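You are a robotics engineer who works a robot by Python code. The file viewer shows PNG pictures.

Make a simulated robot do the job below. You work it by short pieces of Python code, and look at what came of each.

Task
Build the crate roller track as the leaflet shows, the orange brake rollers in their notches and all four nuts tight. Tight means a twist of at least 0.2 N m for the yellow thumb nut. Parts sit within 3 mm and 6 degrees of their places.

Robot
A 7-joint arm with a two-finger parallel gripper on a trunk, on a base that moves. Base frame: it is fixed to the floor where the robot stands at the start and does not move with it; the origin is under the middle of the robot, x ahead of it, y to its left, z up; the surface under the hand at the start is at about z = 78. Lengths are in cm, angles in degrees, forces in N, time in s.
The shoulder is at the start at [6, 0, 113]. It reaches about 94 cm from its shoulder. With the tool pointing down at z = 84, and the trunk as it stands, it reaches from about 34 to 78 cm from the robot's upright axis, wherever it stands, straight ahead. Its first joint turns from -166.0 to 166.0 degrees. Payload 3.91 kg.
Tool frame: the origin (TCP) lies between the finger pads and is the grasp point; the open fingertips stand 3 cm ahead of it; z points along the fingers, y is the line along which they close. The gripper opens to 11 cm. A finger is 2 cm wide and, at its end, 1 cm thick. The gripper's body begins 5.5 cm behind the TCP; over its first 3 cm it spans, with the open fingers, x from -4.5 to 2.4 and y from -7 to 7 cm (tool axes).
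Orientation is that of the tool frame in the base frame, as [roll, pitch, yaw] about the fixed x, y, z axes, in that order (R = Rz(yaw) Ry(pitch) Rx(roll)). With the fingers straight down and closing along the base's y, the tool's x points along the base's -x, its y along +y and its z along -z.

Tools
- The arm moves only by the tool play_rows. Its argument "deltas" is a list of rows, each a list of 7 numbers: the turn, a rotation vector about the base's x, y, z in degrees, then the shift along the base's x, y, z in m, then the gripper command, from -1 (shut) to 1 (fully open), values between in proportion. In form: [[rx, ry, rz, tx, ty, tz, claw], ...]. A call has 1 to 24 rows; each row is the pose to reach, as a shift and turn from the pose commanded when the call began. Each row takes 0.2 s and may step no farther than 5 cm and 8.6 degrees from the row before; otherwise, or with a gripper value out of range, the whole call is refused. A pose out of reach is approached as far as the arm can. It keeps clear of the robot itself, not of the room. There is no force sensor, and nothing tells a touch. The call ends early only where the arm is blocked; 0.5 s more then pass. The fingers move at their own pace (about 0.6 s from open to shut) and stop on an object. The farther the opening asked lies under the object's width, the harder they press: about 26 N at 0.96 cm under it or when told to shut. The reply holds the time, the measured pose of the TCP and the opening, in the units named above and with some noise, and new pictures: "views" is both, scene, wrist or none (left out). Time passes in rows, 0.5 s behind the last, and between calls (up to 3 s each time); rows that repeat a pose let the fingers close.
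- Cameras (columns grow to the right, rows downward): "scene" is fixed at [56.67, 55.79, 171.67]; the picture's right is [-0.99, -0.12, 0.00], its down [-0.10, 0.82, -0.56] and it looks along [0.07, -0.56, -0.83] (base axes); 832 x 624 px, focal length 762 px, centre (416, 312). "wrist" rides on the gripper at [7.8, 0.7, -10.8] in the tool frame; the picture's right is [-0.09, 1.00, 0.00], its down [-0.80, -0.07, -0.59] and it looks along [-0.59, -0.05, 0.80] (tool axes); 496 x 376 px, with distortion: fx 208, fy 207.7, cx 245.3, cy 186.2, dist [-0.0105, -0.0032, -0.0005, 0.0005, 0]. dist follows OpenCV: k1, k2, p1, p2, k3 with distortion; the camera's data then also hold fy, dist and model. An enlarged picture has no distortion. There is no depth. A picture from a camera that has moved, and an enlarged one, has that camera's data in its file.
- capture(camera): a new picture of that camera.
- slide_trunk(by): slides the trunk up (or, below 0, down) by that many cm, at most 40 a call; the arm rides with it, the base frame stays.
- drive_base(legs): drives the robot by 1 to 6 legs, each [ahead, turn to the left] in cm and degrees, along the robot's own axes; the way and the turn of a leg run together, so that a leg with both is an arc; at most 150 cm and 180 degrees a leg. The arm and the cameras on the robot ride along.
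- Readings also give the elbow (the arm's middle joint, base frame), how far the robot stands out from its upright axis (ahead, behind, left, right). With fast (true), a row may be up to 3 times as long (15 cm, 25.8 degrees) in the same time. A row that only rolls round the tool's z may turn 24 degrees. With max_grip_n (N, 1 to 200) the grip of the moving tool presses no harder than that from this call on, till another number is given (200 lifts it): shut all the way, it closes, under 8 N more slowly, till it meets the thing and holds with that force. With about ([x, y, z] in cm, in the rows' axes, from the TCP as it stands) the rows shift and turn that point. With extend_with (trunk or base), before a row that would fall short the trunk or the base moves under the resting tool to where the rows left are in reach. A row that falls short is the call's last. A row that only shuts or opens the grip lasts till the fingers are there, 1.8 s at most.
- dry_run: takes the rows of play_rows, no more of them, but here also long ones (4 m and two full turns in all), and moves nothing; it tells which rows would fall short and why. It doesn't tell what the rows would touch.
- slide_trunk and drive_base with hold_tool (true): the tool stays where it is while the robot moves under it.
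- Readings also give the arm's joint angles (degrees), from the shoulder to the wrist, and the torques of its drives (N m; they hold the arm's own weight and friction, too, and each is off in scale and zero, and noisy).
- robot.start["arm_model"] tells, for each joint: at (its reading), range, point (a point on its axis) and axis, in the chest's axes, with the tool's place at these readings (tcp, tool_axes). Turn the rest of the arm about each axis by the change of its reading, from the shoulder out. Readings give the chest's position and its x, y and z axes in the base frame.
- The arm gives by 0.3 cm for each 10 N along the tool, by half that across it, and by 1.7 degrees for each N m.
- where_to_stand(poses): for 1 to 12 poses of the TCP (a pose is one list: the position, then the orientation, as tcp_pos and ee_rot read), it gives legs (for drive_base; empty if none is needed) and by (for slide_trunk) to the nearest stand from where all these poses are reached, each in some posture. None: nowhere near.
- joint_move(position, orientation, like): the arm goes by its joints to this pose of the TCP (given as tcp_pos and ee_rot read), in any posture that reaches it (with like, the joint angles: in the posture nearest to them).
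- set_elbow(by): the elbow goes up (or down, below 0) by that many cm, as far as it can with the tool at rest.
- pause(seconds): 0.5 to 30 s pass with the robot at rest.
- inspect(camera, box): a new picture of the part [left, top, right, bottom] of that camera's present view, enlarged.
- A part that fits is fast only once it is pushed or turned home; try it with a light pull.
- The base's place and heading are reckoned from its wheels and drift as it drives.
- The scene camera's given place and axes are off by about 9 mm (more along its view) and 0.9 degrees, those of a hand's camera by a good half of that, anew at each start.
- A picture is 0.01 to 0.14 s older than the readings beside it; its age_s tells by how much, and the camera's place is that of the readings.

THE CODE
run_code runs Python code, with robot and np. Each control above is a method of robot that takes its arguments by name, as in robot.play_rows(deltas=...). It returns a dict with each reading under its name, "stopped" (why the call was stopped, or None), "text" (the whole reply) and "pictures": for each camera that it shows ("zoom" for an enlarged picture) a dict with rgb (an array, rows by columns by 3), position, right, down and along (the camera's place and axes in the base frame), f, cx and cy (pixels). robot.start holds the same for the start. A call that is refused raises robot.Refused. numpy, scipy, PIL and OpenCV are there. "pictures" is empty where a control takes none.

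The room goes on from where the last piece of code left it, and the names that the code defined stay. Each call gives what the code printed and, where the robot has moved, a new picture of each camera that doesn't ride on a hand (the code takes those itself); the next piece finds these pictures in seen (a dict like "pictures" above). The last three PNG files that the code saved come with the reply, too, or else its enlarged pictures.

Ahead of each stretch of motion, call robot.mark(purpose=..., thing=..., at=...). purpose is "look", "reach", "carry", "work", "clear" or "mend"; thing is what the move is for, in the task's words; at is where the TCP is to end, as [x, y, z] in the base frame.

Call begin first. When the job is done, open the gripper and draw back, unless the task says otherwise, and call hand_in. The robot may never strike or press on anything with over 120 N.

Request:
begin()

```text
The code runs in /workdir/runs/start0.
time_s: 0.0
tcp_pos: [38.69, -14.29, 111.31]
ee_rot: [-180.0, 0.0, 180.0]
opening: 11.01
joint angles: [21.0, 3.2, -2.7, 125.4, 0.2, 51.4, -23.8]
joint torques: [-0.17, -10.58, 0.02, -6.92, -0.01, 0.05, -0.02]
elbow: [11.44, -2.37, 150.6]
trunk travel left (down, up): [-57.5, 3.5]
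robot x, y, heading: [-0.08, 0.18, -0.0]
stands out: [44.3, 25.0, 25.8, 25.8]
chest position: [0.09, -0.01, 113.04]
chest axes: [[1.0, 0.0, 0.0], [0.0, 1.0, 0.0], [0.0, 0.0, 1.0]]
at 0 s; pictures: scene
```

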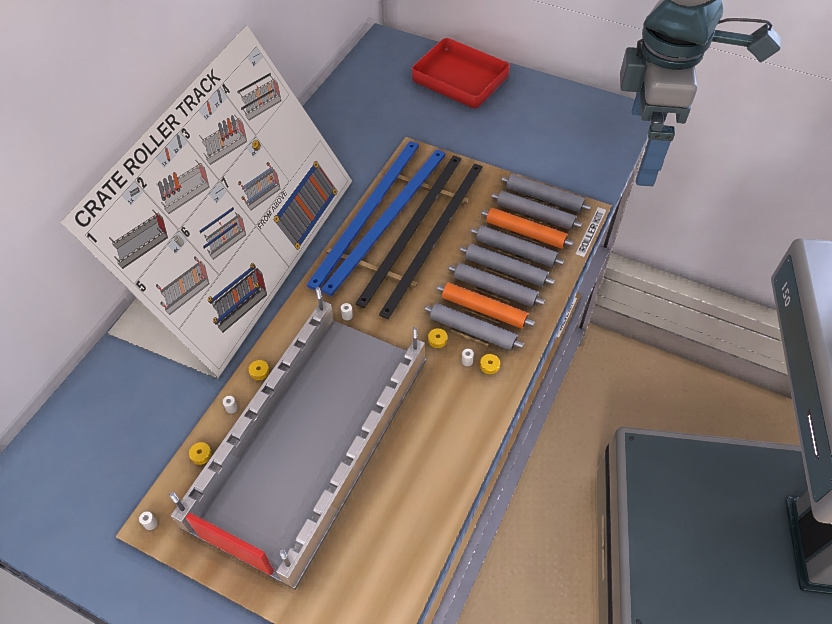

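```python
from PIL import Image
import json
print({k:(v if k not in('pictures',) else None) for k,v in robot.start.items()})
r=robot.inspect(camera='scene',box=[55,15,365,385])
def save(p,name): Image.fromarray(p['rgb']).save(name)
z=r['pictures']['zoom']; print({k:v for k,v in z.items() if k!='rgb'}, z['rgb'].shape)
save(z,'leaf.png')
r=robot.capture(camera='wrist')
w=r['pictures']['wrist']; save(w,'w0.png'); print({k:v for k,v in w.items() if k!='rgb'})
```

```text
{'stopped': None, 'text': 'time_s: 0.0\ntcp_pos: [38.69, -14.29, 111.31]\nee_rot: [-180.0, 0.0, 180.0]\nopening: 11.01\njoint angles: [21.0, 3.2, -2.7, 125.4, 0.2, 51.4, -23.8]\njoint torques: [-0.17, -10.58, 0.02, -6.92, -0.01, 0.05, -0.02]\nelbow: [11.44, -2.37, 150.6]\ntrunk travel left (down, up): [-57.5, 3.5]\nrobot x, y, heading: [-0.08, 0.18, -0.0]\nstands out: [44.3, 25.0, 25.8, 25.8]\nchest position: [0.09, -0.01, 113.04]\nchest axes: [[1.0, 0.0, 0.0], [0.0, 1.0, 0.0], [0.0, 0.0, 1.0]]', 'time_s': 0.0, 'tcp_pos': [38.69, -14.29, 111.31], 'ee_rot': [-180.0, 0.0, 180.0], 'opening': 11.01, 'joint angles': [21.0, 3.2, -2.7, 125.4, 0.2, 51.4, -23.8], 'joint torques': [-0.17, -10.58, 0.02, -6.92, -0.01, 0.05, -0.02], 'elbow': [11.44, -2.37, 150.6], 'trunk travel left (down, up)': [-57.5, 3.5], 'robot x, y, heading': [-0.08, 0.18, -0.0], 'stands out': [44.3, 25.0, 25.8, 25.8], 'chest position': [0.09, -0.01, 113.04], 'chest axes': [[1.0, 0.0, 0.0], [0.0, 1.0, 0.0], [0.0, 0.0, 1.0]], 'pictures': None, 'arm_model': {'at': [20.99, 3.2, -2.73, 125.38, 0.19, 51.43, -23.84], 'range': [[-164.0, 164.0], [-84.0, 118.0], [-147.0, 147.0], [2.0, 147.0], [-164.0, 164.0], [-115.0, 115.0], [-172.0, 172.0]], 'point': [[6.0, 0.0, -15.99], [6.0, 0.0, 0.01], [6.59, -0.23, 11.39], [11.43, -2.28, 37.74], [21.6, -6.76, 33.71],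 [38.62, -14.28, 18.87], [38.62, -14.28, 11.87]], 'axis': [[0.0, 0.0, -1.0], [0.3582, 0.9337, 0.0], [0.0521, -0.02, 0.9984], [0.4022, 0.9155, -0.0026], [0.7151, -0.3159, -0.6236], [0.4041, 0.9147, 0.0], [0.0, 0.0, -1.0]], 'slides': [False, False, False, False, False, False, False], 'tcp': [38.62, -14.28, -1.63], 'tool_axes': [[-1.0, -0.0001, 0.0], [-0.0001, 1.0, 0.0], [0.0, 0.0, -1.0]]}}
{'position': array([ 56.67,  55.79, 171.67]), 'right': array([-0.9931, -0.1171,  0.    ]), 'down': array([-0.0967,  0.82  , -0.5641]), 'along': array([ 0.0661, -0.5603, -0.8257]), 'f': 1285.5, 'cx': 701.6, 'cy': 500.9, 'age_s': 0.088} (624, 832, 3)
{'position': array([ 30.71, -13.68, 122.13]), 'right': array([ 0.0876,  0.9961, -0.0012]), 'down': array([ 0.8012, -0.0698,  0.5943]), 'along': array([ 0.5919, -0.053 , -0.8043]), 'f': 208.0, 'cx': 245.3, 'cy': 186.2, 'fy': 207.7, 'dist': array([-0.0105, -0.0032, -0.0005,  0.0005,  0.    ]), 'model': 'radial', 'age_s': 0.039}
at 0 s; pictures: leaf.png, w0.png
```

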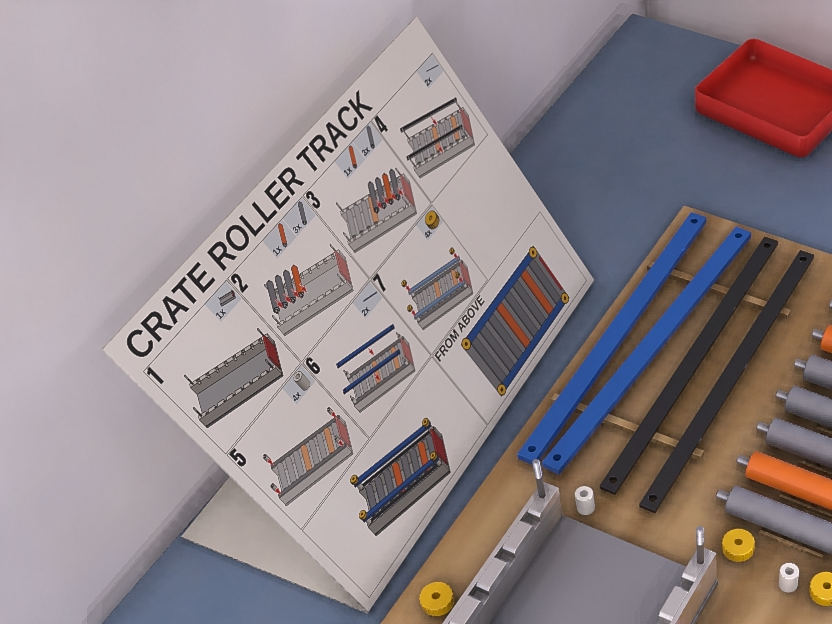

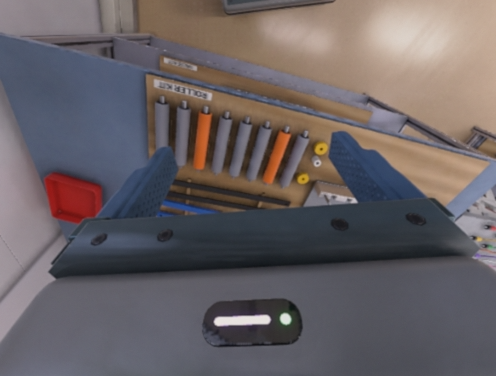

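```python
import cv2
S=robot.start['pictures']['scene']
def cam_of(p): return {k:(np.array(v,float) if k in('position','right','down','along') else v) for k,v in p.items() if k!='rgb'}
def proj(p,P):
    P=np.atleast_2d(np.array(P,float))-p['position']
    x=P@p['right'];y=P@p['down'];z=P@p['along']
    x=x/z;y=y/z
    if 'dist' in p and p['dist'] is not None:
        k1,k2,p1,p2,k3=p['dist']; r2=x*x+y*y; k=1+k1*r2+k2*r2**2+k3*r2**3
        x,y=x*k+2*p1*x*y+p2*(r2+2*x*x), y*k+p1*(r2+2*y*y)+2*p2*x*y
    return np.stack([p['cx']+p['f']*x,p['cy']+p.get('fy',p['f'])*y],-1)
def ray(p,u,v):
    if 'dist' in p and p['dist'] is not None:
        K=np.array([[p['f'],0,p['cx']],[0,p.get('fy',p['f']),p['cy']],[0,0,1.]])
        x,y=cv2.undistortPoints(np.array([[[u,v]]],float),K,np.array(p['dist'],float))[0,0]
    else:
        x=(u-p['cx'])/p['f'];y=(v-p['cy'])/p.get('fy',p['f'])
    d=x*np.array(p['right'])+y*np.array(p['down'])+np.array(p['along']);return d/np.linalg.norm(d)
def onz(p,u,v,z):
    d=ray(p,u,v);o=np.array(p['position']);return o+d*(z-o[2])/d[2]
def zoom(box,cam='scene'):
    return robot.inspect(camera=cam,box=[int(b) for b in box])['pictures']['zoom']
# mosaic at 6x of scene
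def mosaic(l,t,r_,b,sc=6):
    W=(r_-l)*sc;H=(b-t)*sc
    out=np.zeros((H,W,3),np.float32);wt=np.zeros((H,W),np.float32)
    uu,vv=np.meshgrid(l+(np.arange(W)+.5)/sc-.5,t+(np.arange(H)+.5)/sc-.5)
    for y0 in range(t,b,96):
        for x0 in range(l,r_,128):
            x1=min(max(0,x0-5),832-138);y1=min(max(0,y0-4),624-104)
            z=zoom([x1,y1,x1+138,y1+104])
            mx=((uu-S['cx'])/S['f']*z['f']+z['cx']).astype(np.float32);my=((vv-S['cy'])/S['f']*z['f']+z['cy']).astype(np.float32)
            m=((mx>=1)&(mx<830)&(my>=1)&(my<622)).astype(np.float32)
            out+=cv2.remap(z['rgb'],mx,my,cv2.INTER_LINEAR)*m[...,None];wt+=m
    return (out/np.maximum(wt,1)[...,None]).astype(np.uint8)
M=mosaic(55,15,365,385)
src=(np.array([[62,221],[247,27],[351,181],[218,376]],np.float32)-[55,15])*6
Hm=cv2.getPerspectiveTransform(src.astype(np.float32),np.array([[0,0],[2000,0],[2000,1400],[0,1400]],np.float32))
L=cv2.warpPerspective(M,Hm,(2000,1400),flags=cv2.INTER_CUBIC)
Image.fromarray(L).save('L.png')
Image.fromarray(L[150:800,:1000]).save('L1.png');Image.fromarray(L[150:800,1000:]).save('L2.png')
```

```text
at 0 s; pictures: L.png, L1.png, L2.png
```

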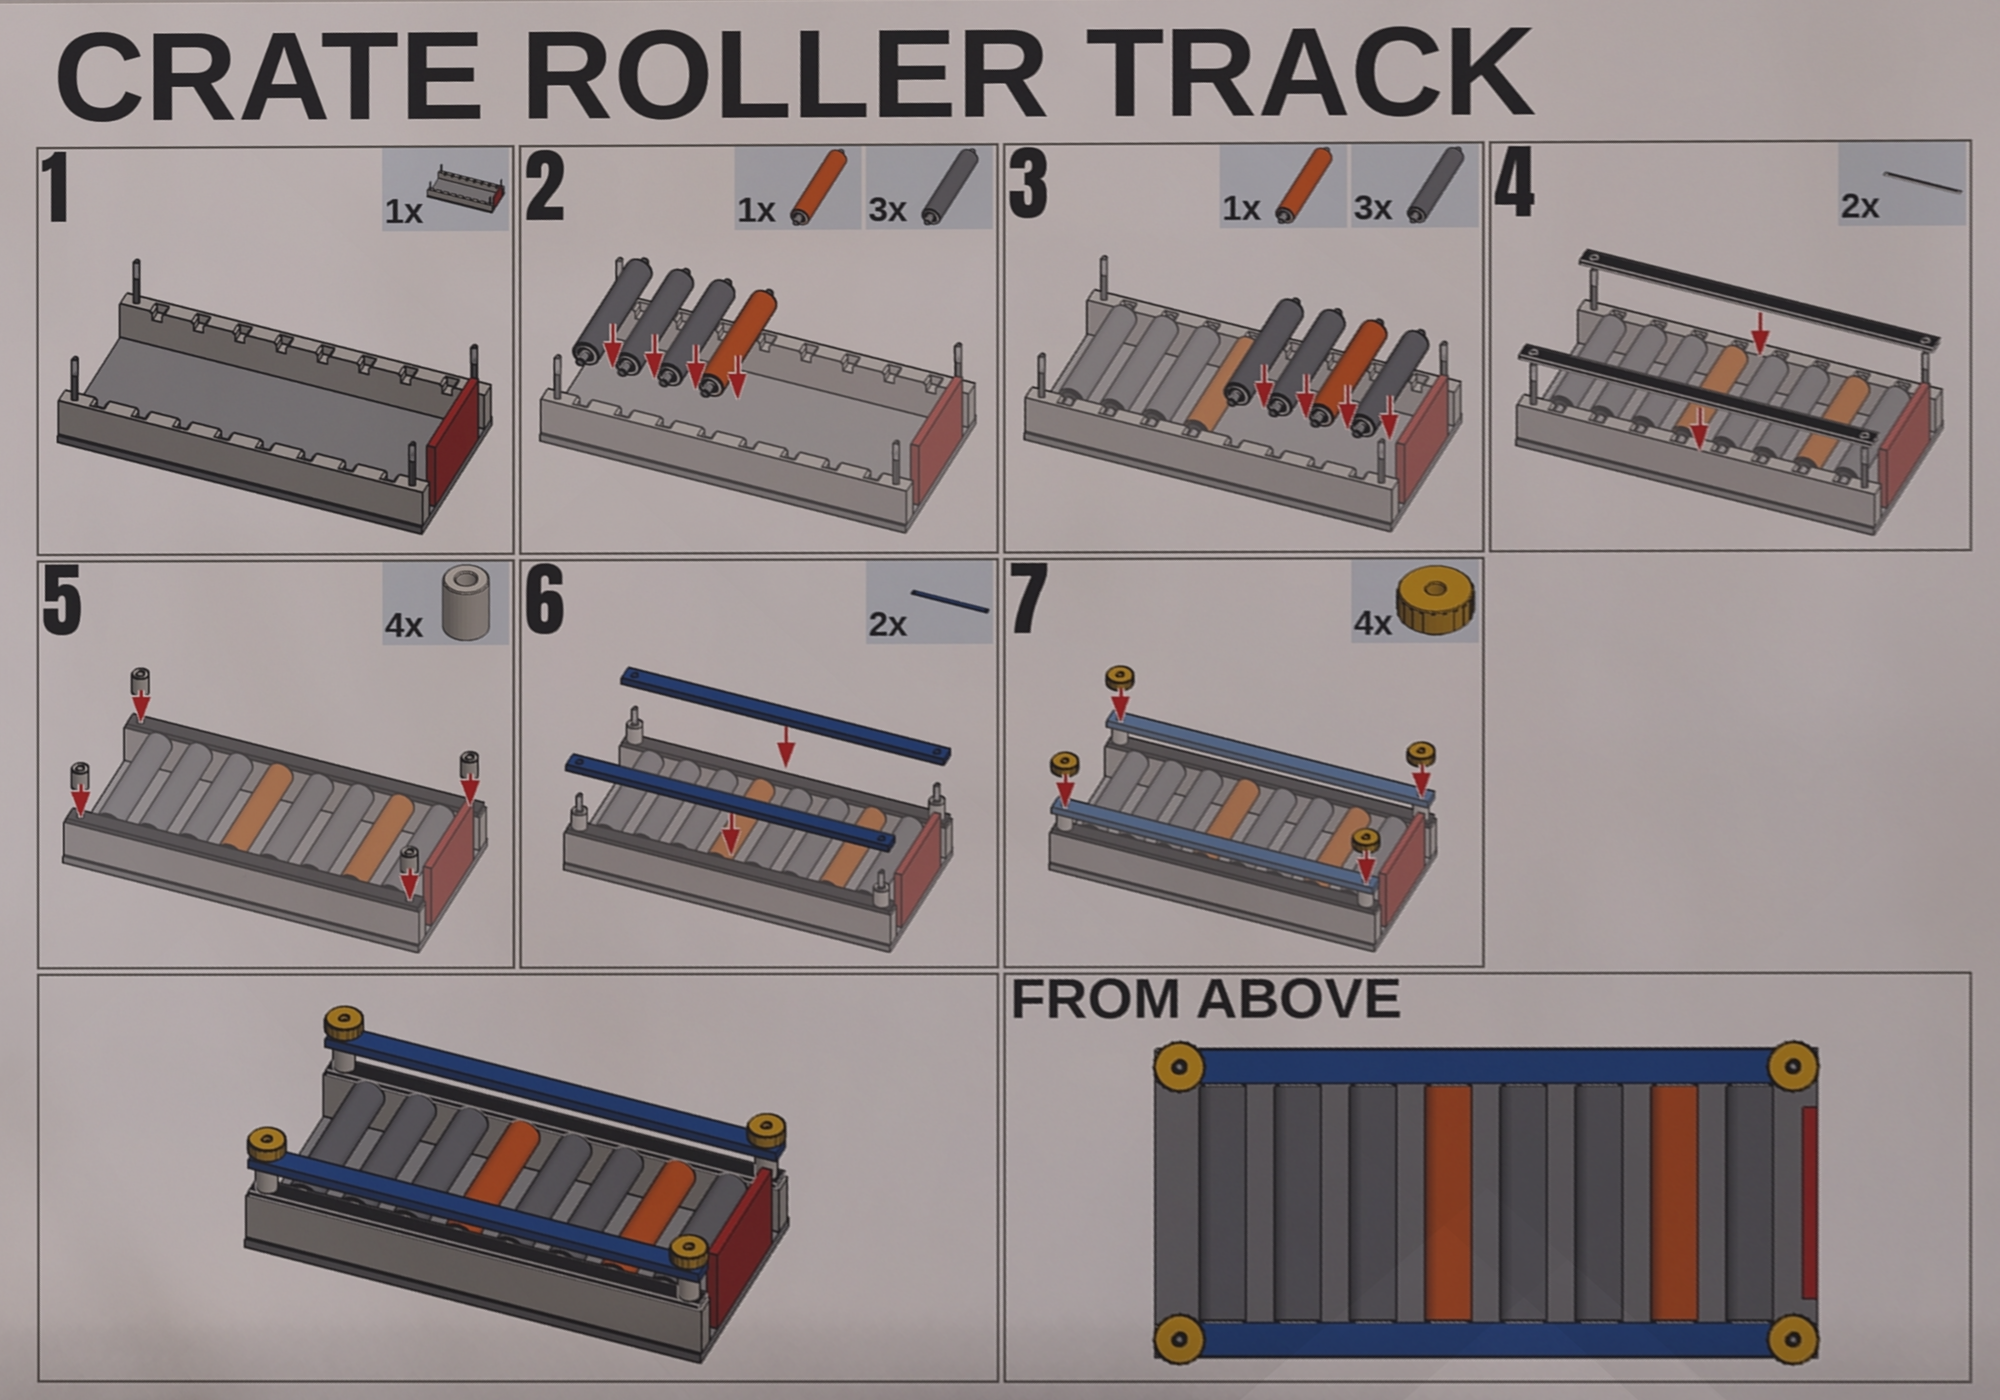

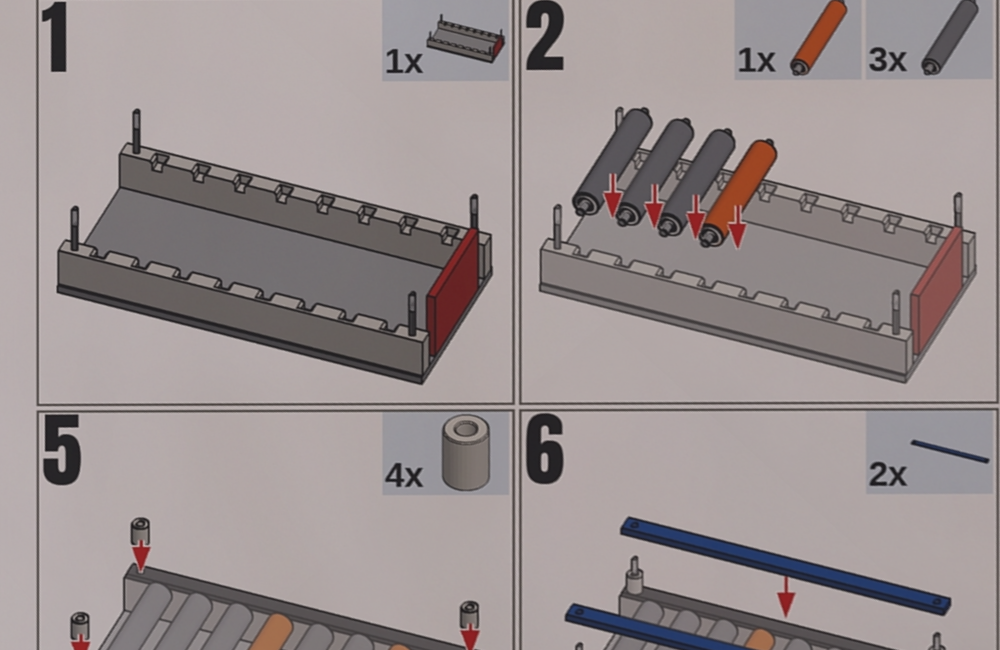

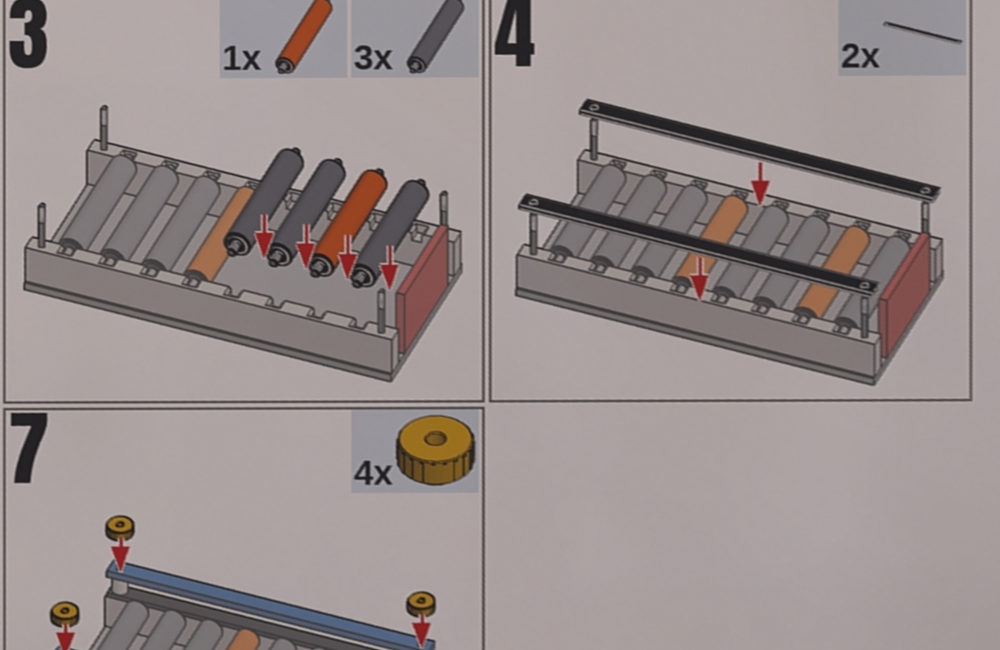

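```python
A=mosaic(120,270,450,600); Image.fromarray(A).save('A.png')
B=mosaic(290,125,620,390); Image.fromarray(B).save('B.png')
```

```text
at 0 s; pictures: A.png, B.png
```

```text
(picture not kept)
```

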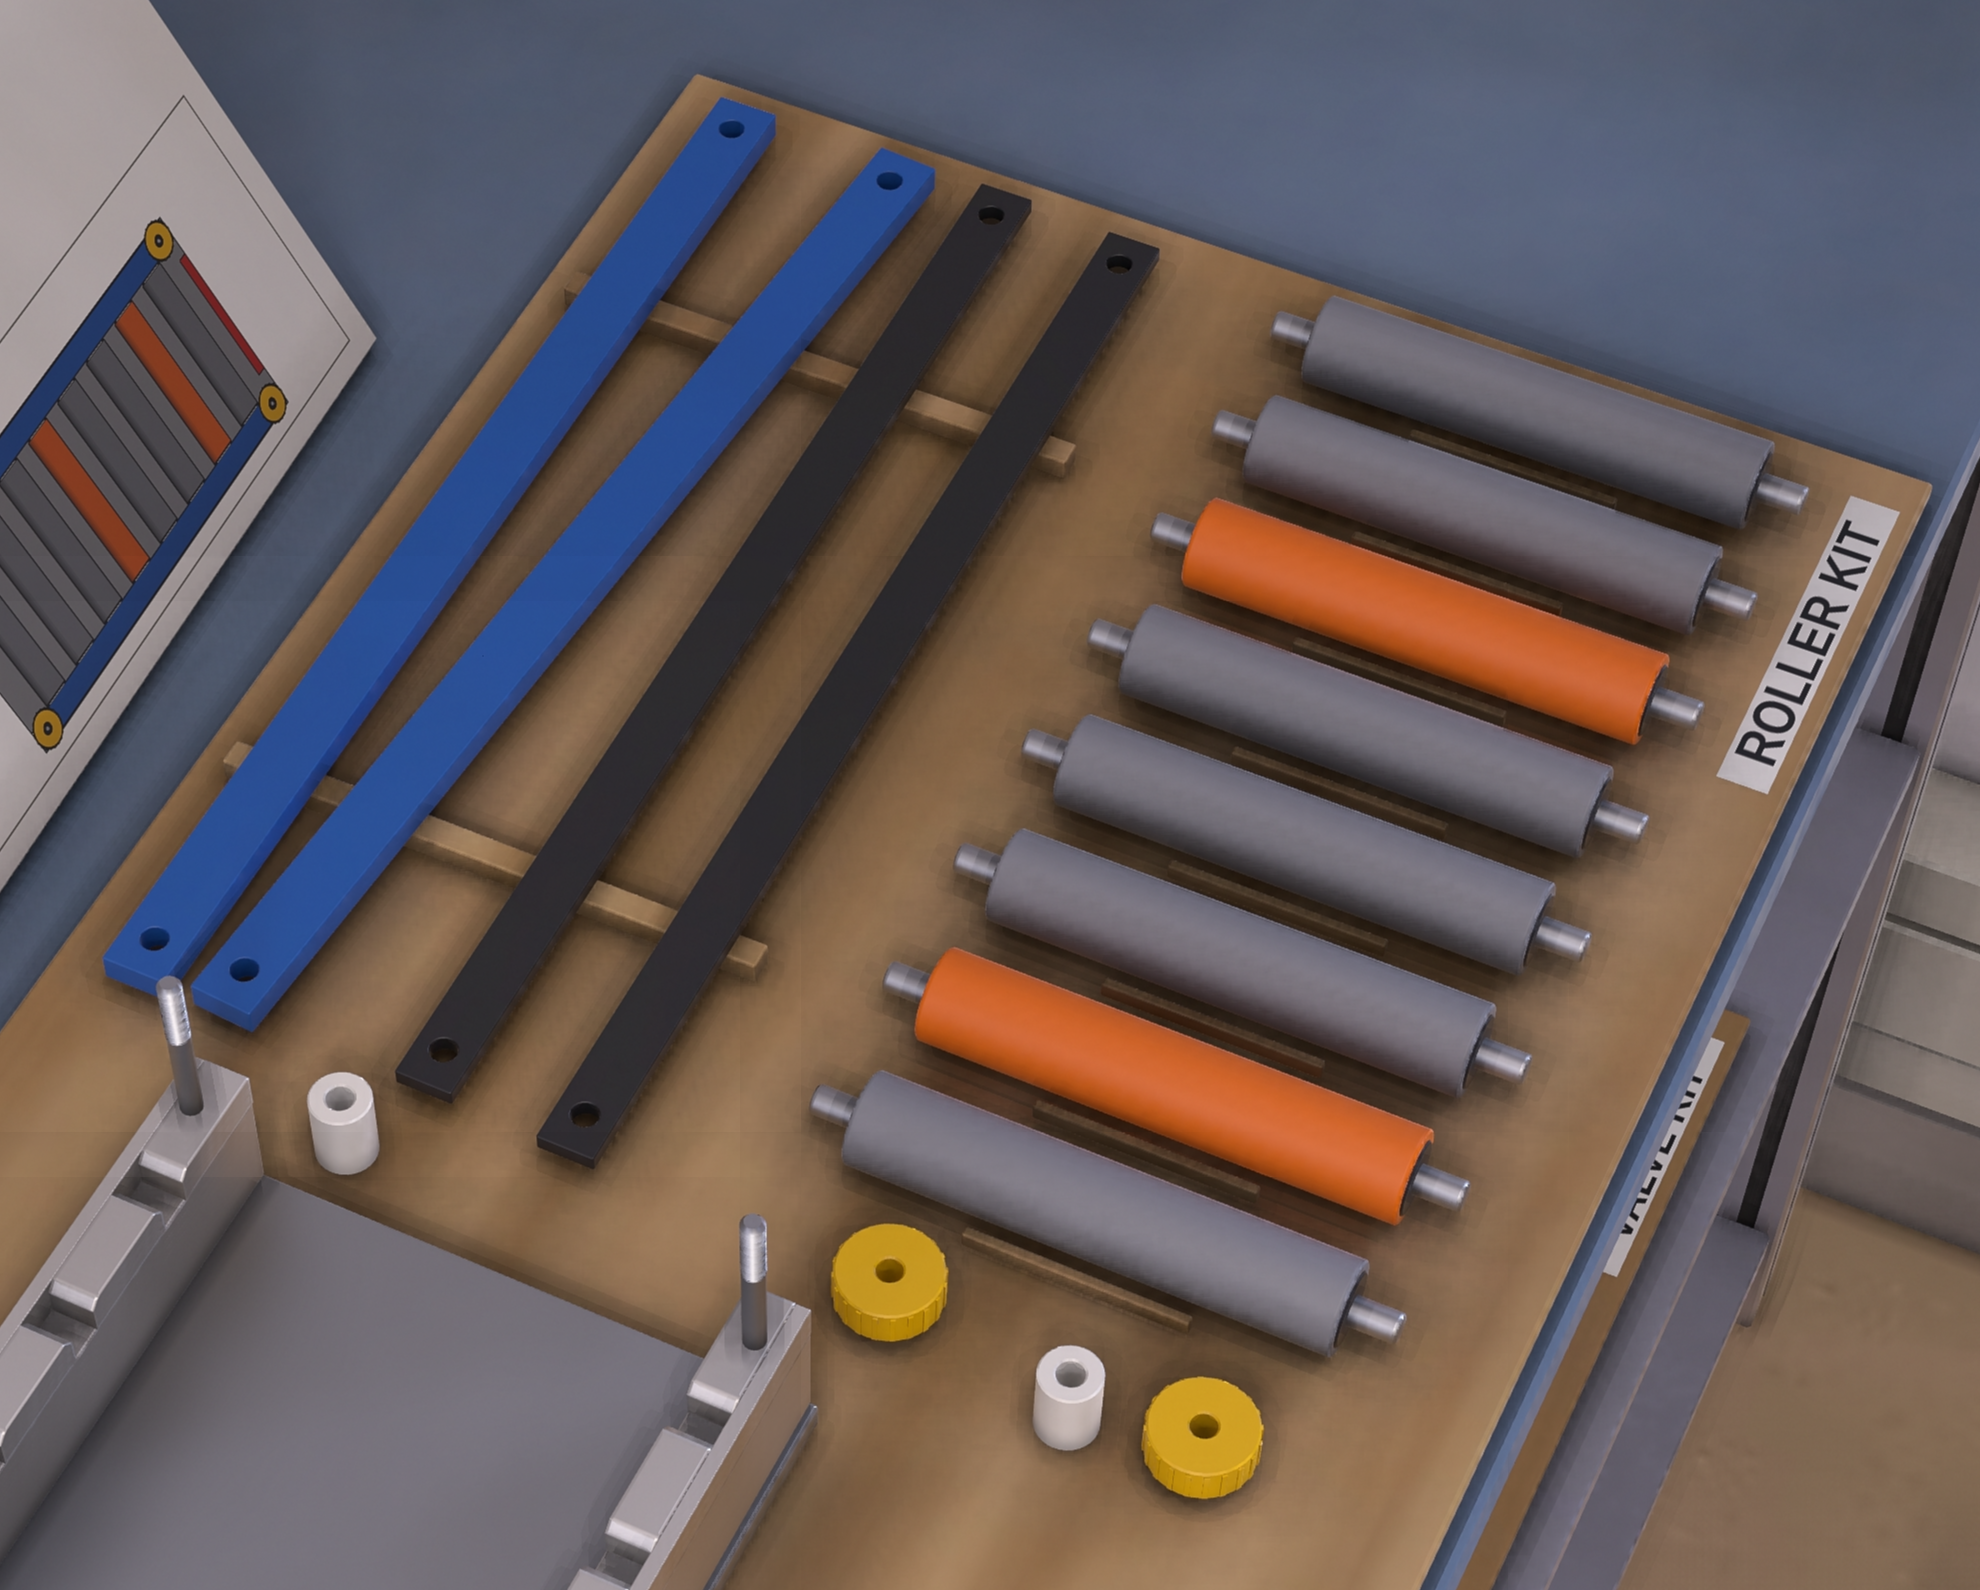

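```python
np.set_printoptions(precision=2,suppress=True,linewidth=160)
def fa(x,y): return (120+(x*1980/1932+.5)/6-.5,270+(y*1980/1932+.5)/6-.5)
def fb(x,y): return (290+(x+.5)/6-.5,125+(y+.5)/6-.5)
def height(p,top,bot,z0):
    b=onz(p,*bot,z0)
    from scipy.optimize import minimize_scalar
    f=lambda h:np.linalg.norm(proj(p,b+[0,0,h])[0]-top)
    o=minimize_scalar(f,bounds=(0,15),method='bounded');return b,o.x,o.fun
print('frame corner',height(S,fa(988,1803),fa(1027,1868),78))
print('frame corner',height(S,fa(1786,430),fa(1790,533),78))
print('frame corner in',height(S,fa(1238,205),fa(1253,298),78.5))
for t,b in [((1160,110),(1182,230)),((1730,345),(1731,458)),((307,1312),(369,1403)),((951,1647),(987,1728))]:
    print('stud',height(S,fa(*t),fa(*b),82.5))
for n,q in dict(b1=(696,75),b2=(1931,485)).items(): print(n,onz(S,*fb(*q),78))
print(onz(S,117,537,78))
for q in [((1277,326),(1803,497)),((1218,426),(1752,604)),((1155,527),(1699,712)),((1093,634),(1644,825)),((1027,744),(1586,944)),((959,859),(1527,1067)),((889,978),(1465,1194)),((815,1101),(1401,1325))]:
    a=onz(S,*fb(*q[0]),79.5);b=onz(S,*fb(*q[1]),79.5);print('roller',(a+b)/2,np.linalg.norm(a-b),np.degrees(np.arctan2(*(a-b)[1::-1])))
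for q in [((731,129),(154,938)),((889,181),(244,969)),((991,214),(443,1049)),((1119,263),(584,1114))]:
    a=onz(S,*fb(*q[0]),79.5);b=onz(S,*fb(*q[1]),79.5);print('strip',a,b,(a+b)/2,np.linalg.norm(a-b),np.degrees(np.arctan2(*(b-a)[1::-1])))
for q in [fb(889,1270),fb(1204,1425),fa(813,577),fa(466,1066)]: print('nut',onz(S,*q,79.2))
for q in [fb(340,1098),fb(1071,1374),fa(638,769),fa(153,1452)]: print('sp',onz(S,*q,80.4))
def dia(p,a,b,z): return np.linalg.norm(onz(p,*a,z)-onz(p,*b,z))
print('nut d',dia(S,fb(1145,1425),fb(1263,1425),79.2),'sp d',dia(S,fb(1037,1374),fb(1105,1374),80.4),dia(S,fb(1055,1374),fb(1088,1374),80.4),'hole',dia(S,fb(569,1114),fb(600,1114),79.5),'stud',dia(S,fb(740,1250),fb(767,1250),86))
print('sp h',height(S,fb(1071,1374),fb(1067,1421),78), 'nut h',height(S,fb(1204,1425),fb(1202,1449),78))
```

```text
frame corner (array([73.82, 33.6 , 78.  ]), np.float64(4.951765976707285), np.float64(1.064785863337635))
frame corner (array([61.86,  0.41, 78.  ]), np.float64(4.7112210169768725), np.float64(1.003071568920831))
frame corner in (array([75.97, -4.52, 78.5 ]), np.float64(4.0674436146296715), np.float64(0.00016870964305300973))
stud (array([77.21, -3.68, 82.5 ]), np.float64(4.930056968219284), np.float64(0.05401503815453234))
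stud (array([63.21,  1.21, 82.5 ]), np.float64(4.838724948614537), np.float64(0.11559870159916169))
stud (array([88.35, 27.13, 82.5 ]), np.float64(4.988352907475624), np.float64(0.4573392959436668))
stud (array([74.33, 32.13, 82.5 ]), np.float64(5.147874752411504), np.float64(0.3800957839466711))
b1 [ 70.37 -44.69  78.  ]
b2 [ 34.72 -32.63  78.  ]
[96.99 30.08 78.  ]
roller [ 45.71 -32.72  79.5 ] 15.149372886640931 -17.98787188215369
roller [ 47.1  -28.76  79.5 ] 15.174100529151449 -18.098509734151147
roller [ 48.52 -24.89  79.5 ] 15.24541171470937 -18.0941449501054
roller [ 49.9  -20.97  79.5 ] 15.217130372134074 -18.055656961473495
roller [ 51.31 -17.02  79.5 ] 15.238075346785697 -18.285750188332266
roller [ 52.7  -13.07  79.5 ] 15.2586868465468 -18.315447796375114
roller [54.1  -9.13 79.5 ] 15.247571962767788 -18.346819819369223
roller [55.5  -5.22 79.5 ] 15.27233634683817 -18.265213076508374
strip [ 68.88 -40.99  79.5 ] [ 79.79 -10.61  79.5 ] [ 74.33 -25.8   79.5 ] 32.28261711314589 70.25663563227309
strip [ 64.17 -39.43  79.5 ] [77.37 -9.92 79.5 ] [ 70.77 -24.68  79.5 ] 32.32775008659793 65.90280102565852
strip [ 61.17 -38.46  79.5 ] [72.05 -8.08 79.5 ] [ 66.61 -23.27  79.5 ] 32.26604211924193 70.30582340232421
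strip [ 57.44 -36.97  79.5 ] [68.32 -6.56 79.5 ] [ 62.88 -21.76  79.5 ] 32.28947779121455 70.31097186749548
nut [60.47 -3.13 79.2 ]
nut [52.7   0.29 79.2 ]
nut [84.85  5.07 79.2 ]
nut [89.6  18.29 79.2 ]
sp [74.15 -5.73 80.4 ]
sp [55.92 -0.   80.4 ]
sp [87.28 11.17 80.4 ]
sp [93.27 28.01 80.4 ]
nut d 2.7654178780184693 sp d 1.5845031044379128 0.7689500359772167 hole 0.7578475915690501 stud 0.6012769515750889
sp h (array([55.89, -0.16, 78.  ]), np.float64(2.1325456238191873), np.float64(0.15020524881871522)) nut h (array([52.66,  0.23, 78.  ]), np.float64(1.0883688633718613), np.float64(0.2554125707083131))
at 0 s; pictures: none, as the robot has not moved
```

```python
z=zoom([0,0,496,376],'wrist');save(z,'w1.png')
z=zoom([580,0,832,200]);save(z,'g.png')
z=zoom([400,250,832,624]);save(z,'f.png')
poses=[[45.7,-32.7,82,180,0,160.3],[93.3,28,82,180,0,160],[88.35,27.1,95,180,0,160],[52.7,0.3,82,180,0,160],[74.3,-25.8,82,180,0,70],[74.3,32.1,90,180,0,160],[93.3,28,95,180,0,160]]
print(robot.where_to_stand(poses=poses)['text'])
for q in [(618,429),(611,445),(605,620),(800,445)]:
    print([onz(S,*q,zz) for zz in (0,20,30)])
```

```text
legs: [[0.0, 33.7], [27.04, 0.0], [0.0, -48.7]]
by: 0.0
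[array([ 16.79, -31.8 ,   0.  ]), array([ 21.44, -21.59,  20.  ]), array([ 23.76, -16.49,  30.  ])]
[array([ 18.62, -27.28,   0.  ]), array([ 23.05, -17.6 ,  20.  ]), array([ 25.27, -12.76,  30.  ])]
[array([20.95, 13.76,  0.  ]), array([25.11, 18.65, 20.  ]), array([27.19, 21.1 , 30.  ])]
[array([-27.13, -32.67,   0.  ]), array([-17.37, -22.37,  20.  ]), array([-12.48, -17.21,  30.  ])]
at 0 s; pictures: scene, w1.png, g.png, f.png
```

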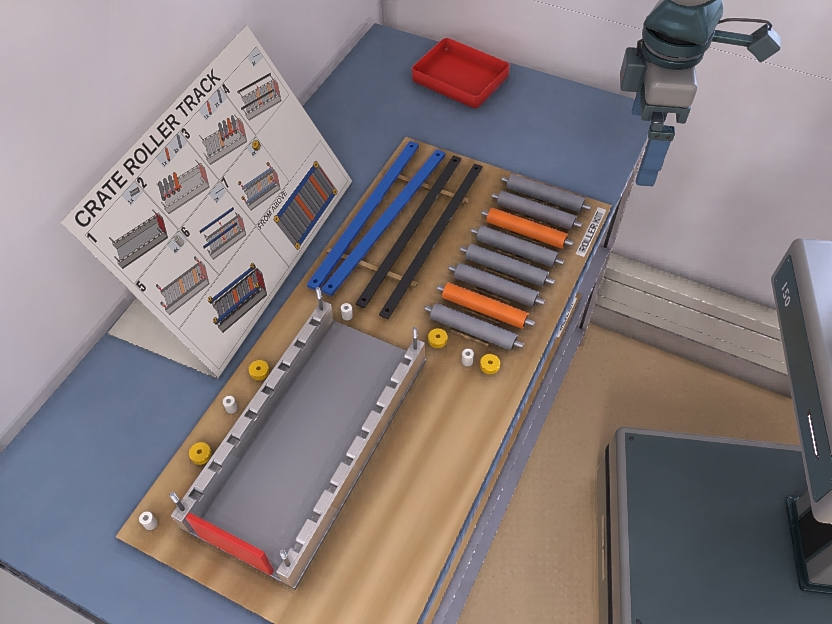

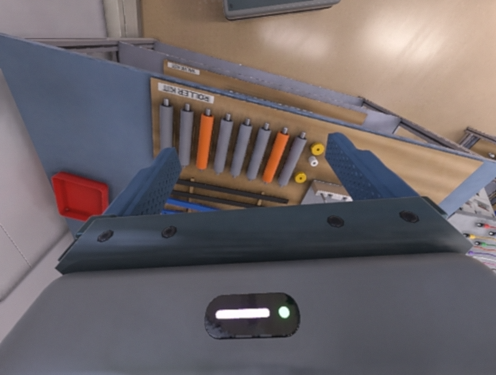

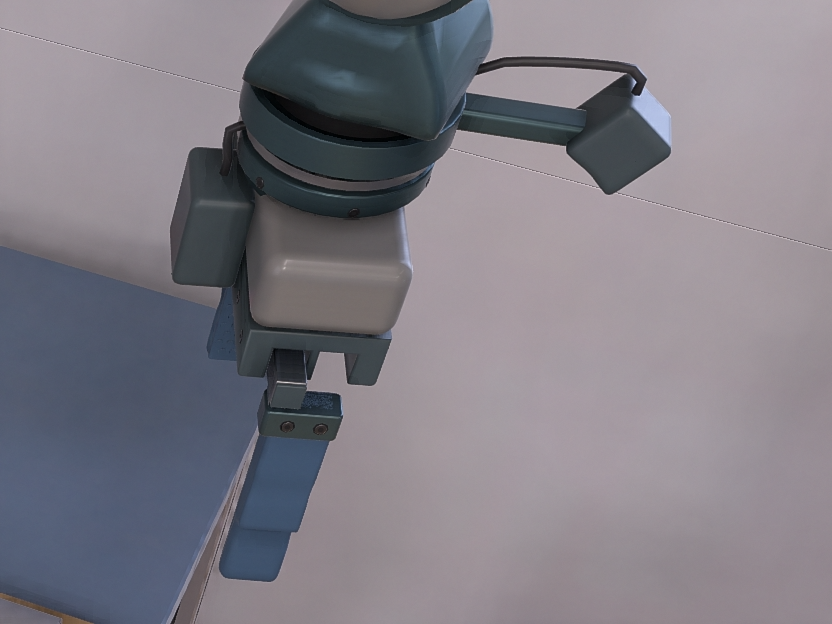

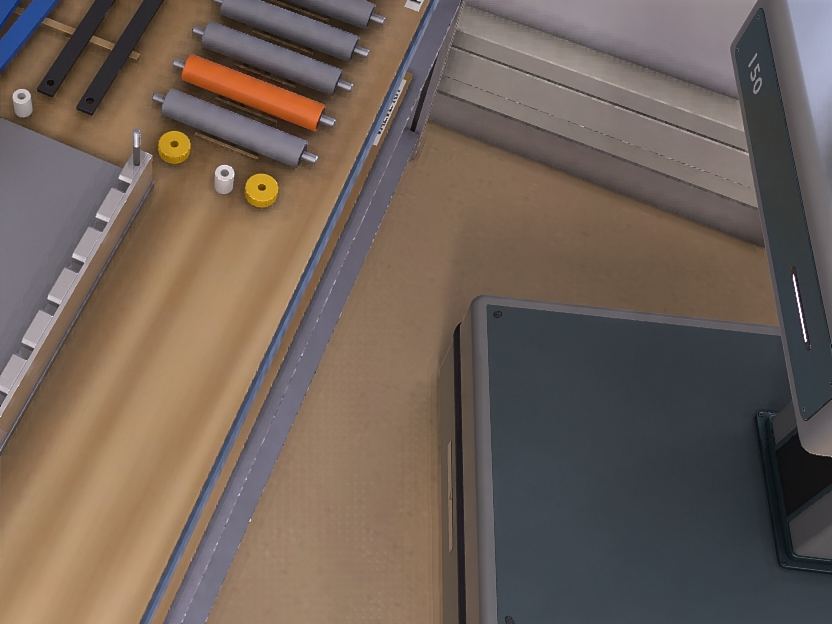

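```python
W0=robot.capture(camera='wrist')['pictures']['wrist']
a0=np.radians(70.3);U=np.array([np.cos(a0),np.sin(a0),0]);V=np.array([np.sin(a0),-np.cos(a0),0])
def uv(p): return np.array([p@U,p@V,p[2]])
for q in [(470,135),(460,148),(496,130),(400,0),(496,0),(330,5),(225,12)]: print(q,onz(W0,*q,0),onz(W0,*q,25))
for zz in (0,15,30,45,60): print(zz,uv(onz(S,435,624,zz)),uv(onz(S,590,318,zz)),uv(onz(W0,200,57,zz)),uv(onz(W0,360,96,zz)))
z=zoom([330,0,496,230],'wrist');save(z,'w1.png')
z=zoom([130,60,340,220],'wrist');save(z,'w2.png')
print(onz(S,62,221,105),onz(S,218,376,77.6),onz(S,351,181,77.6),onz(S,110,333,77.6))
```

```text
(470, 135) [ 93.13 121.81   0.  ] [80.35 94.07 25.  ]
(460, 148) [101.97 120.02   0.  ] [87.38 92.66 25.  ]
(496, 130) [ 90.97 136.77   0.  ] [ 78.64 105.97  25.  ]
(400, 0) [24.04 55.68  0.  ] [25.4  41.48 25.  ]
(496, 0) [26.46 99.82  0.  ] [27.33 76.58 25.  ]
(330, 5) [23.47 24.77  0.  ] [24.95 16.9  25.  ]
(225, 12) [ 21.9  -22.32   0.  ] [ 23.71 -20.55  25.  ]
0 [36.92 47.28  0.  ] [-52.66  43.6   -0.  ] [-22.27  48.55   0.  ] [65.91 44.48  0.  ]
15 [39.95 46.17 15.  ] [-41.8   42.81  15.  ] [-19.84  46.7   15.  ] [57.51 43.14 15.  ]
30 [42.98 45.05 30.  ] [-30.94  42.02  30.  ] [-17.42  44.86  30.  ] [49.1  41.79 30.  ]
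45 [46.02 43.94 45.  ] [-20.08  41.23  45.  ] [-14.99  43.01  45.  ] [40.69 40.44 45.  ]
60 [49.05 42.83 60.  ] [-9.22 40.44 60.  ] [-12.57  41.17  60.  ] [32.29 39.1  60.  ]
[104.05   2.71 105.  ] [90.71  6.12 77.6 ] [ 78.28 -33.44  77.6 ] [108.35   0.92  77.6 ]
at 0 s; pictures: w1.png, w2.png
```

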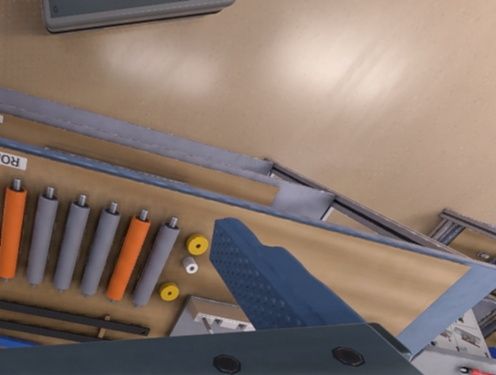

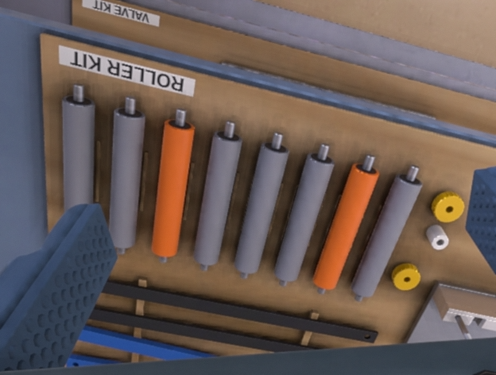

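```python
def simlegs(legs):
    p=np.array([-0.08,0.18,0.]);h=0;mx=0
    for d,t in legs:
        for i in range(100):
            h+=np.radians(t)/200;p=p+d/100*np.array([np.cos(h),np.sin(h),0]);h+=np.radians(t)/200
            c=[p+np.array([a*np.cos(h)-b*np.sin(h),a*np.sin(h)+b*np.cos(h),0]) for a in(-25,25) for b in(-25.8,25.8)]
            mx=max(mx,max(x@V for x in c))
    return uv(p),np.degrees(h),mx
from scipy.optimize import least_squares
f=lambda x:simlegs([[3,x[0]],[x[1],0],[14,-x[0]-19.7]])[0][:2]-[24,12.3]
x=least_squares(f,[60,10]).x
legs=[[3,round(x[0],1)],[round(x[1],1),0],[14,round(-x[0]-19.7,1)]]
print(legs,simlegs(legs))
z=zoom([620,110,700,195]);save(z,'g.png')
S0img=A.copy(),B.copy()
```

```text
[[3, np.float64(64.8)], [np.float64(13.1), 0], [14, np.float64(-84.5)]] (array([24.01, 12.31,  0.  ]), np.float64(-19.699999999999836), np.float64(42.16316878216115))
at 0 s; pictures: g.png
```

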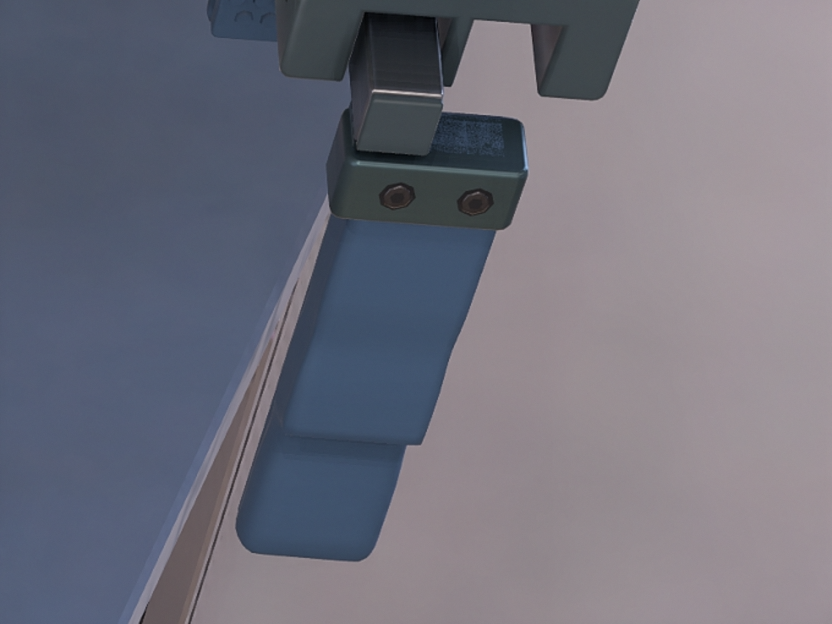

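```python
f=lambda x:simlegs([[3,x[0]],[x[1],0],[9,-x[0]-19.7],[4,0]])[0][:2]-[24,12.0]
x=least_squares(f,[60,10]).x
legs=[[3,round(float(x[0]),1)],[round(float(x[1]),1),0],[9,round(float(-x[0]-19.7),1)],[4,0]]
print(legs,simlegs(legs))
pp=9.7*U+51*V
robot.mark(purpose='reach',thing='rollers (drive to a stand that reaches the whole board)',at=[float(pp[0]),float(pp[1]),111.3])
r=robot.drive_base(legs=legs);print(r['text'])
W1=robot.capture(camera='wrist')['pictures']['wrist'];save(W1,'w1.png')
```

```text
[[3, 68.1], [15.9, 0], [9, -87.8], [4, 0]] (array([23.96, 12.01,  0.  ]), np.float64(-19.69999999999998), np.float64(39.98450983258975))
time_s: 9.2
tcp_pos: [52.23, -6.37, 111.35]
ee_rot: [179.9, 0.1, 161.6]
opening: 11.01
joint angles: [21.0, 3.2, -2.8, 125.4, 0.2, 51.4, -23.9]
joint torques: [-0.16, -10.78, -0.06, -6.78, -0.02, 0.01, -0.01]
elbow: [30.03, 13.87, 150.75]
trunk travel left (down, up): [-57.5, 3.5]
robot x, y, heading: [19.82, 19.59, -18.4]
stands out: [44.3, 25.0, 25.8, 25.8]
chest position: [19.94, 19.57, 112.9]
chest axes: [[0.9488, -0.3159, -0.0002], [0.3159, 0.9488, 0.0], [0.0002, -0.0001, 1.0]]
at 9 s; pictures: scene, w1.png
```

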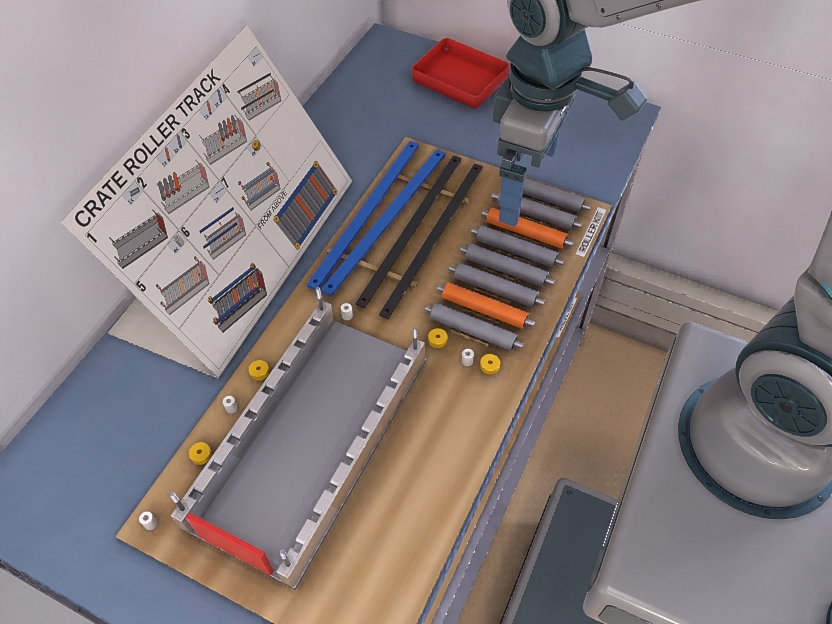

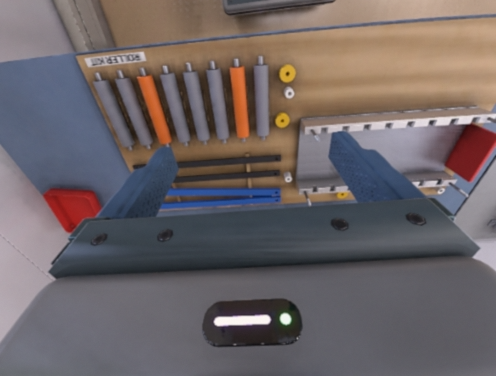

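```python
from scipy.spatial.transform import Rotation as Rot
np.set_printoptions(precision=3,suppress=True,linewidth=160)
T=[]
for i in range(10):
    r=robot.capture(camera='wrist');T.append(list(r['tcp_pos'])+list(r['ee_rot'])+[r['opening']]+list(r['pictures']['wrist']['position']))
print(r.keys());print(np.array(T))
for box in ([250,50,333,113],[20,20,103,83]):
    r=robot.inspect(camera='wrist',box=box);print(cam_of(r['pictures']['zoom']),r.get('tcp_pos'))
print(cam_of(W1))
print(r['text'])
```

```text
Traceback (most recent call last):
  File "code9", line 6, in <module>
    r=robot.capture(camera='wrist');T.append(list(r['tcp_pos'])+list(r['ee_rot'])+[r['opening']]+list(r['pictures']['wrist']['position']))
                                                  ~^^^^^^^^^^^
KeyError: 'tcp_pos'
at 9 s; pictures: none, as the robot has not moved
```

```python
print(r.keys(),r['text'])
np.set_printoptions(precision=4,suppress=True,linewidth=160)
for i in range(5):
    print(cam_of(robot.capture(camera='wrist')['pictures']['wrist']))
for box in ([250,50,333,113],[20,20,103,83]):
    r=robot.inspect(camera='wrist',box=box);print(cam_of(r['pictures']['zoom']))
print(cam_of(robot.capture(camera='scene')['pictures']['scene']));print(cam_of(S))
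```

```text
dict_keys(['stopped', 'text', 'taken', 'pictures']) taken
{'position': array([ 45.01,  -3.21, 122.23]), 'right': array([0.3978, 0.9175, 0.0009]), 'down': array([ 0.7384, -0.3206,  0.5933]), 'along': array([ 0.5447, -0.2353, -0.805 ]), 'f': 208.0, 'cx': 245.3, 'cy': 186.2, 'fy': 207.7, 'dist': array([-0.0105, -0.0032, -0.0005,  0.0005,  0.    ]), 'model': 'radial', 'age_s': 0.027}
{'position': array([ 45.01,  -3.21, 122.23]), 'right': array([0.3978, 0.9175, 0.0009]), 'down': array([ 0.7384, -0.3206,  0.5933]), 'along': array([ 0.5447, -0.2353, -0.805 ]), 'f': 208.0, 'cx': 245.3, 'cy': 186.2, 'fy': 207.7, 'dist': array([-0.0105, -0.0032, -0.0005,  0.0005,  0.    ]), 'model': 'radial', 'age_s': 0.027}
{'position': array([ 45.01,  -3.21, 122.23]), 'right': array([0.3978, 0.9175, 0.0009]), 'down': array([ 0.7384, -0.3206,  0.5933]), 'along': array([ 0.5447, -0.2353, -0.805 ]), 'f': 208.0, 'cx': 245.3, 'cy': 186.2, 'fy': 207.7, 'dist': array([-0.0105, -0.0032, -0.0005,  0.0005,  0.    ]), 'model': 'radial', 'age_s': 0.027}
{'position': array([ 45.01,  -3.21, 122.23]), 'right': array([0.3978, 0.9175, 0.0009]), 'down': array([ 0.7384, -0.3206,  0.5933]), 'along': array([ 0.5447, -0.2353, -0.805 ]), 'f': 208.0, 'cx': 245.3, 'cy': 186.2, 'fy': 207.7, 'dist': array([-0.0105, -0.0032, -0.0005,  0.0005,  0.    ]), 'model': 'radial', 'age_s': 0.027}
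{'position': array([ 45.01,  -3.21, 122.23]), 'right': array([0.3978, 0.9175, 0.0009]), 'down': array([ 0.7384, -0.3206,  0.5933]), 'along': array([ 0.5447, -0.2353, -0.805 ]), 'f': 208.0, 'cx': 245.3, 'cy': 186.2, 'fy': 207.7, 'dist': array([-0.0105, -0.0032, -0.0005,  0.0005,  0.    ]), 'model': 'radial', 'age_s': 0.027}
{'position': array([ 45.01,  -3.21, 122.23]), 'right': array([0.3978, 0.9175, 0.0009]), 'down': array([ 0.7384, -0.3206,  0.5933]), 'along': array([ 0.5447, -0.2353, -0.805 ]), 'f': 1222.5, 'cx': -25.2, 'cy': 806.5, 'age_s': 0.027}
{'position': array([ 45.01,  -3.21, 122.23]), 'right': array([0.3978, 0.9175, 0.0009]), 'down': array([ 0.7384, -0.3206,  0.5933]), 'along': array([ 0.5447, -0.2353, -0.805 ]), 'f': 1154.6, 'cx': 1293.6, 'cy': 954.0, 'age_s': 0.027}
{'position': array([ 56.67,  55.79, 171.67]), 'right': array([-0.9931, -0.1171,  0.    ]), 'down': array([-0.0967,  0.82  , -0.5641]), 'along': array([ 0.0661, -0.5603, -0.8257]), 'f': 762.2, 'cx': 416.0, 'cy': 312.0, 'age_s': 0.109}
{'position': array([ 56.67,  55.79, 171.67]), 'right': array([-0.9931, -0.1171,  0.    ]), 'down': array([-0.0967,  0.82  , -0.5641]), 'along': array([ 0.0661, -0.5603, -0.8257]), 'f': 762.2, 'cx': 416.0, 'cy': 312.0, 'age_s': 0.088}
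at 9 s; pictures: 055_zoom.png, 056_zoom.png
```

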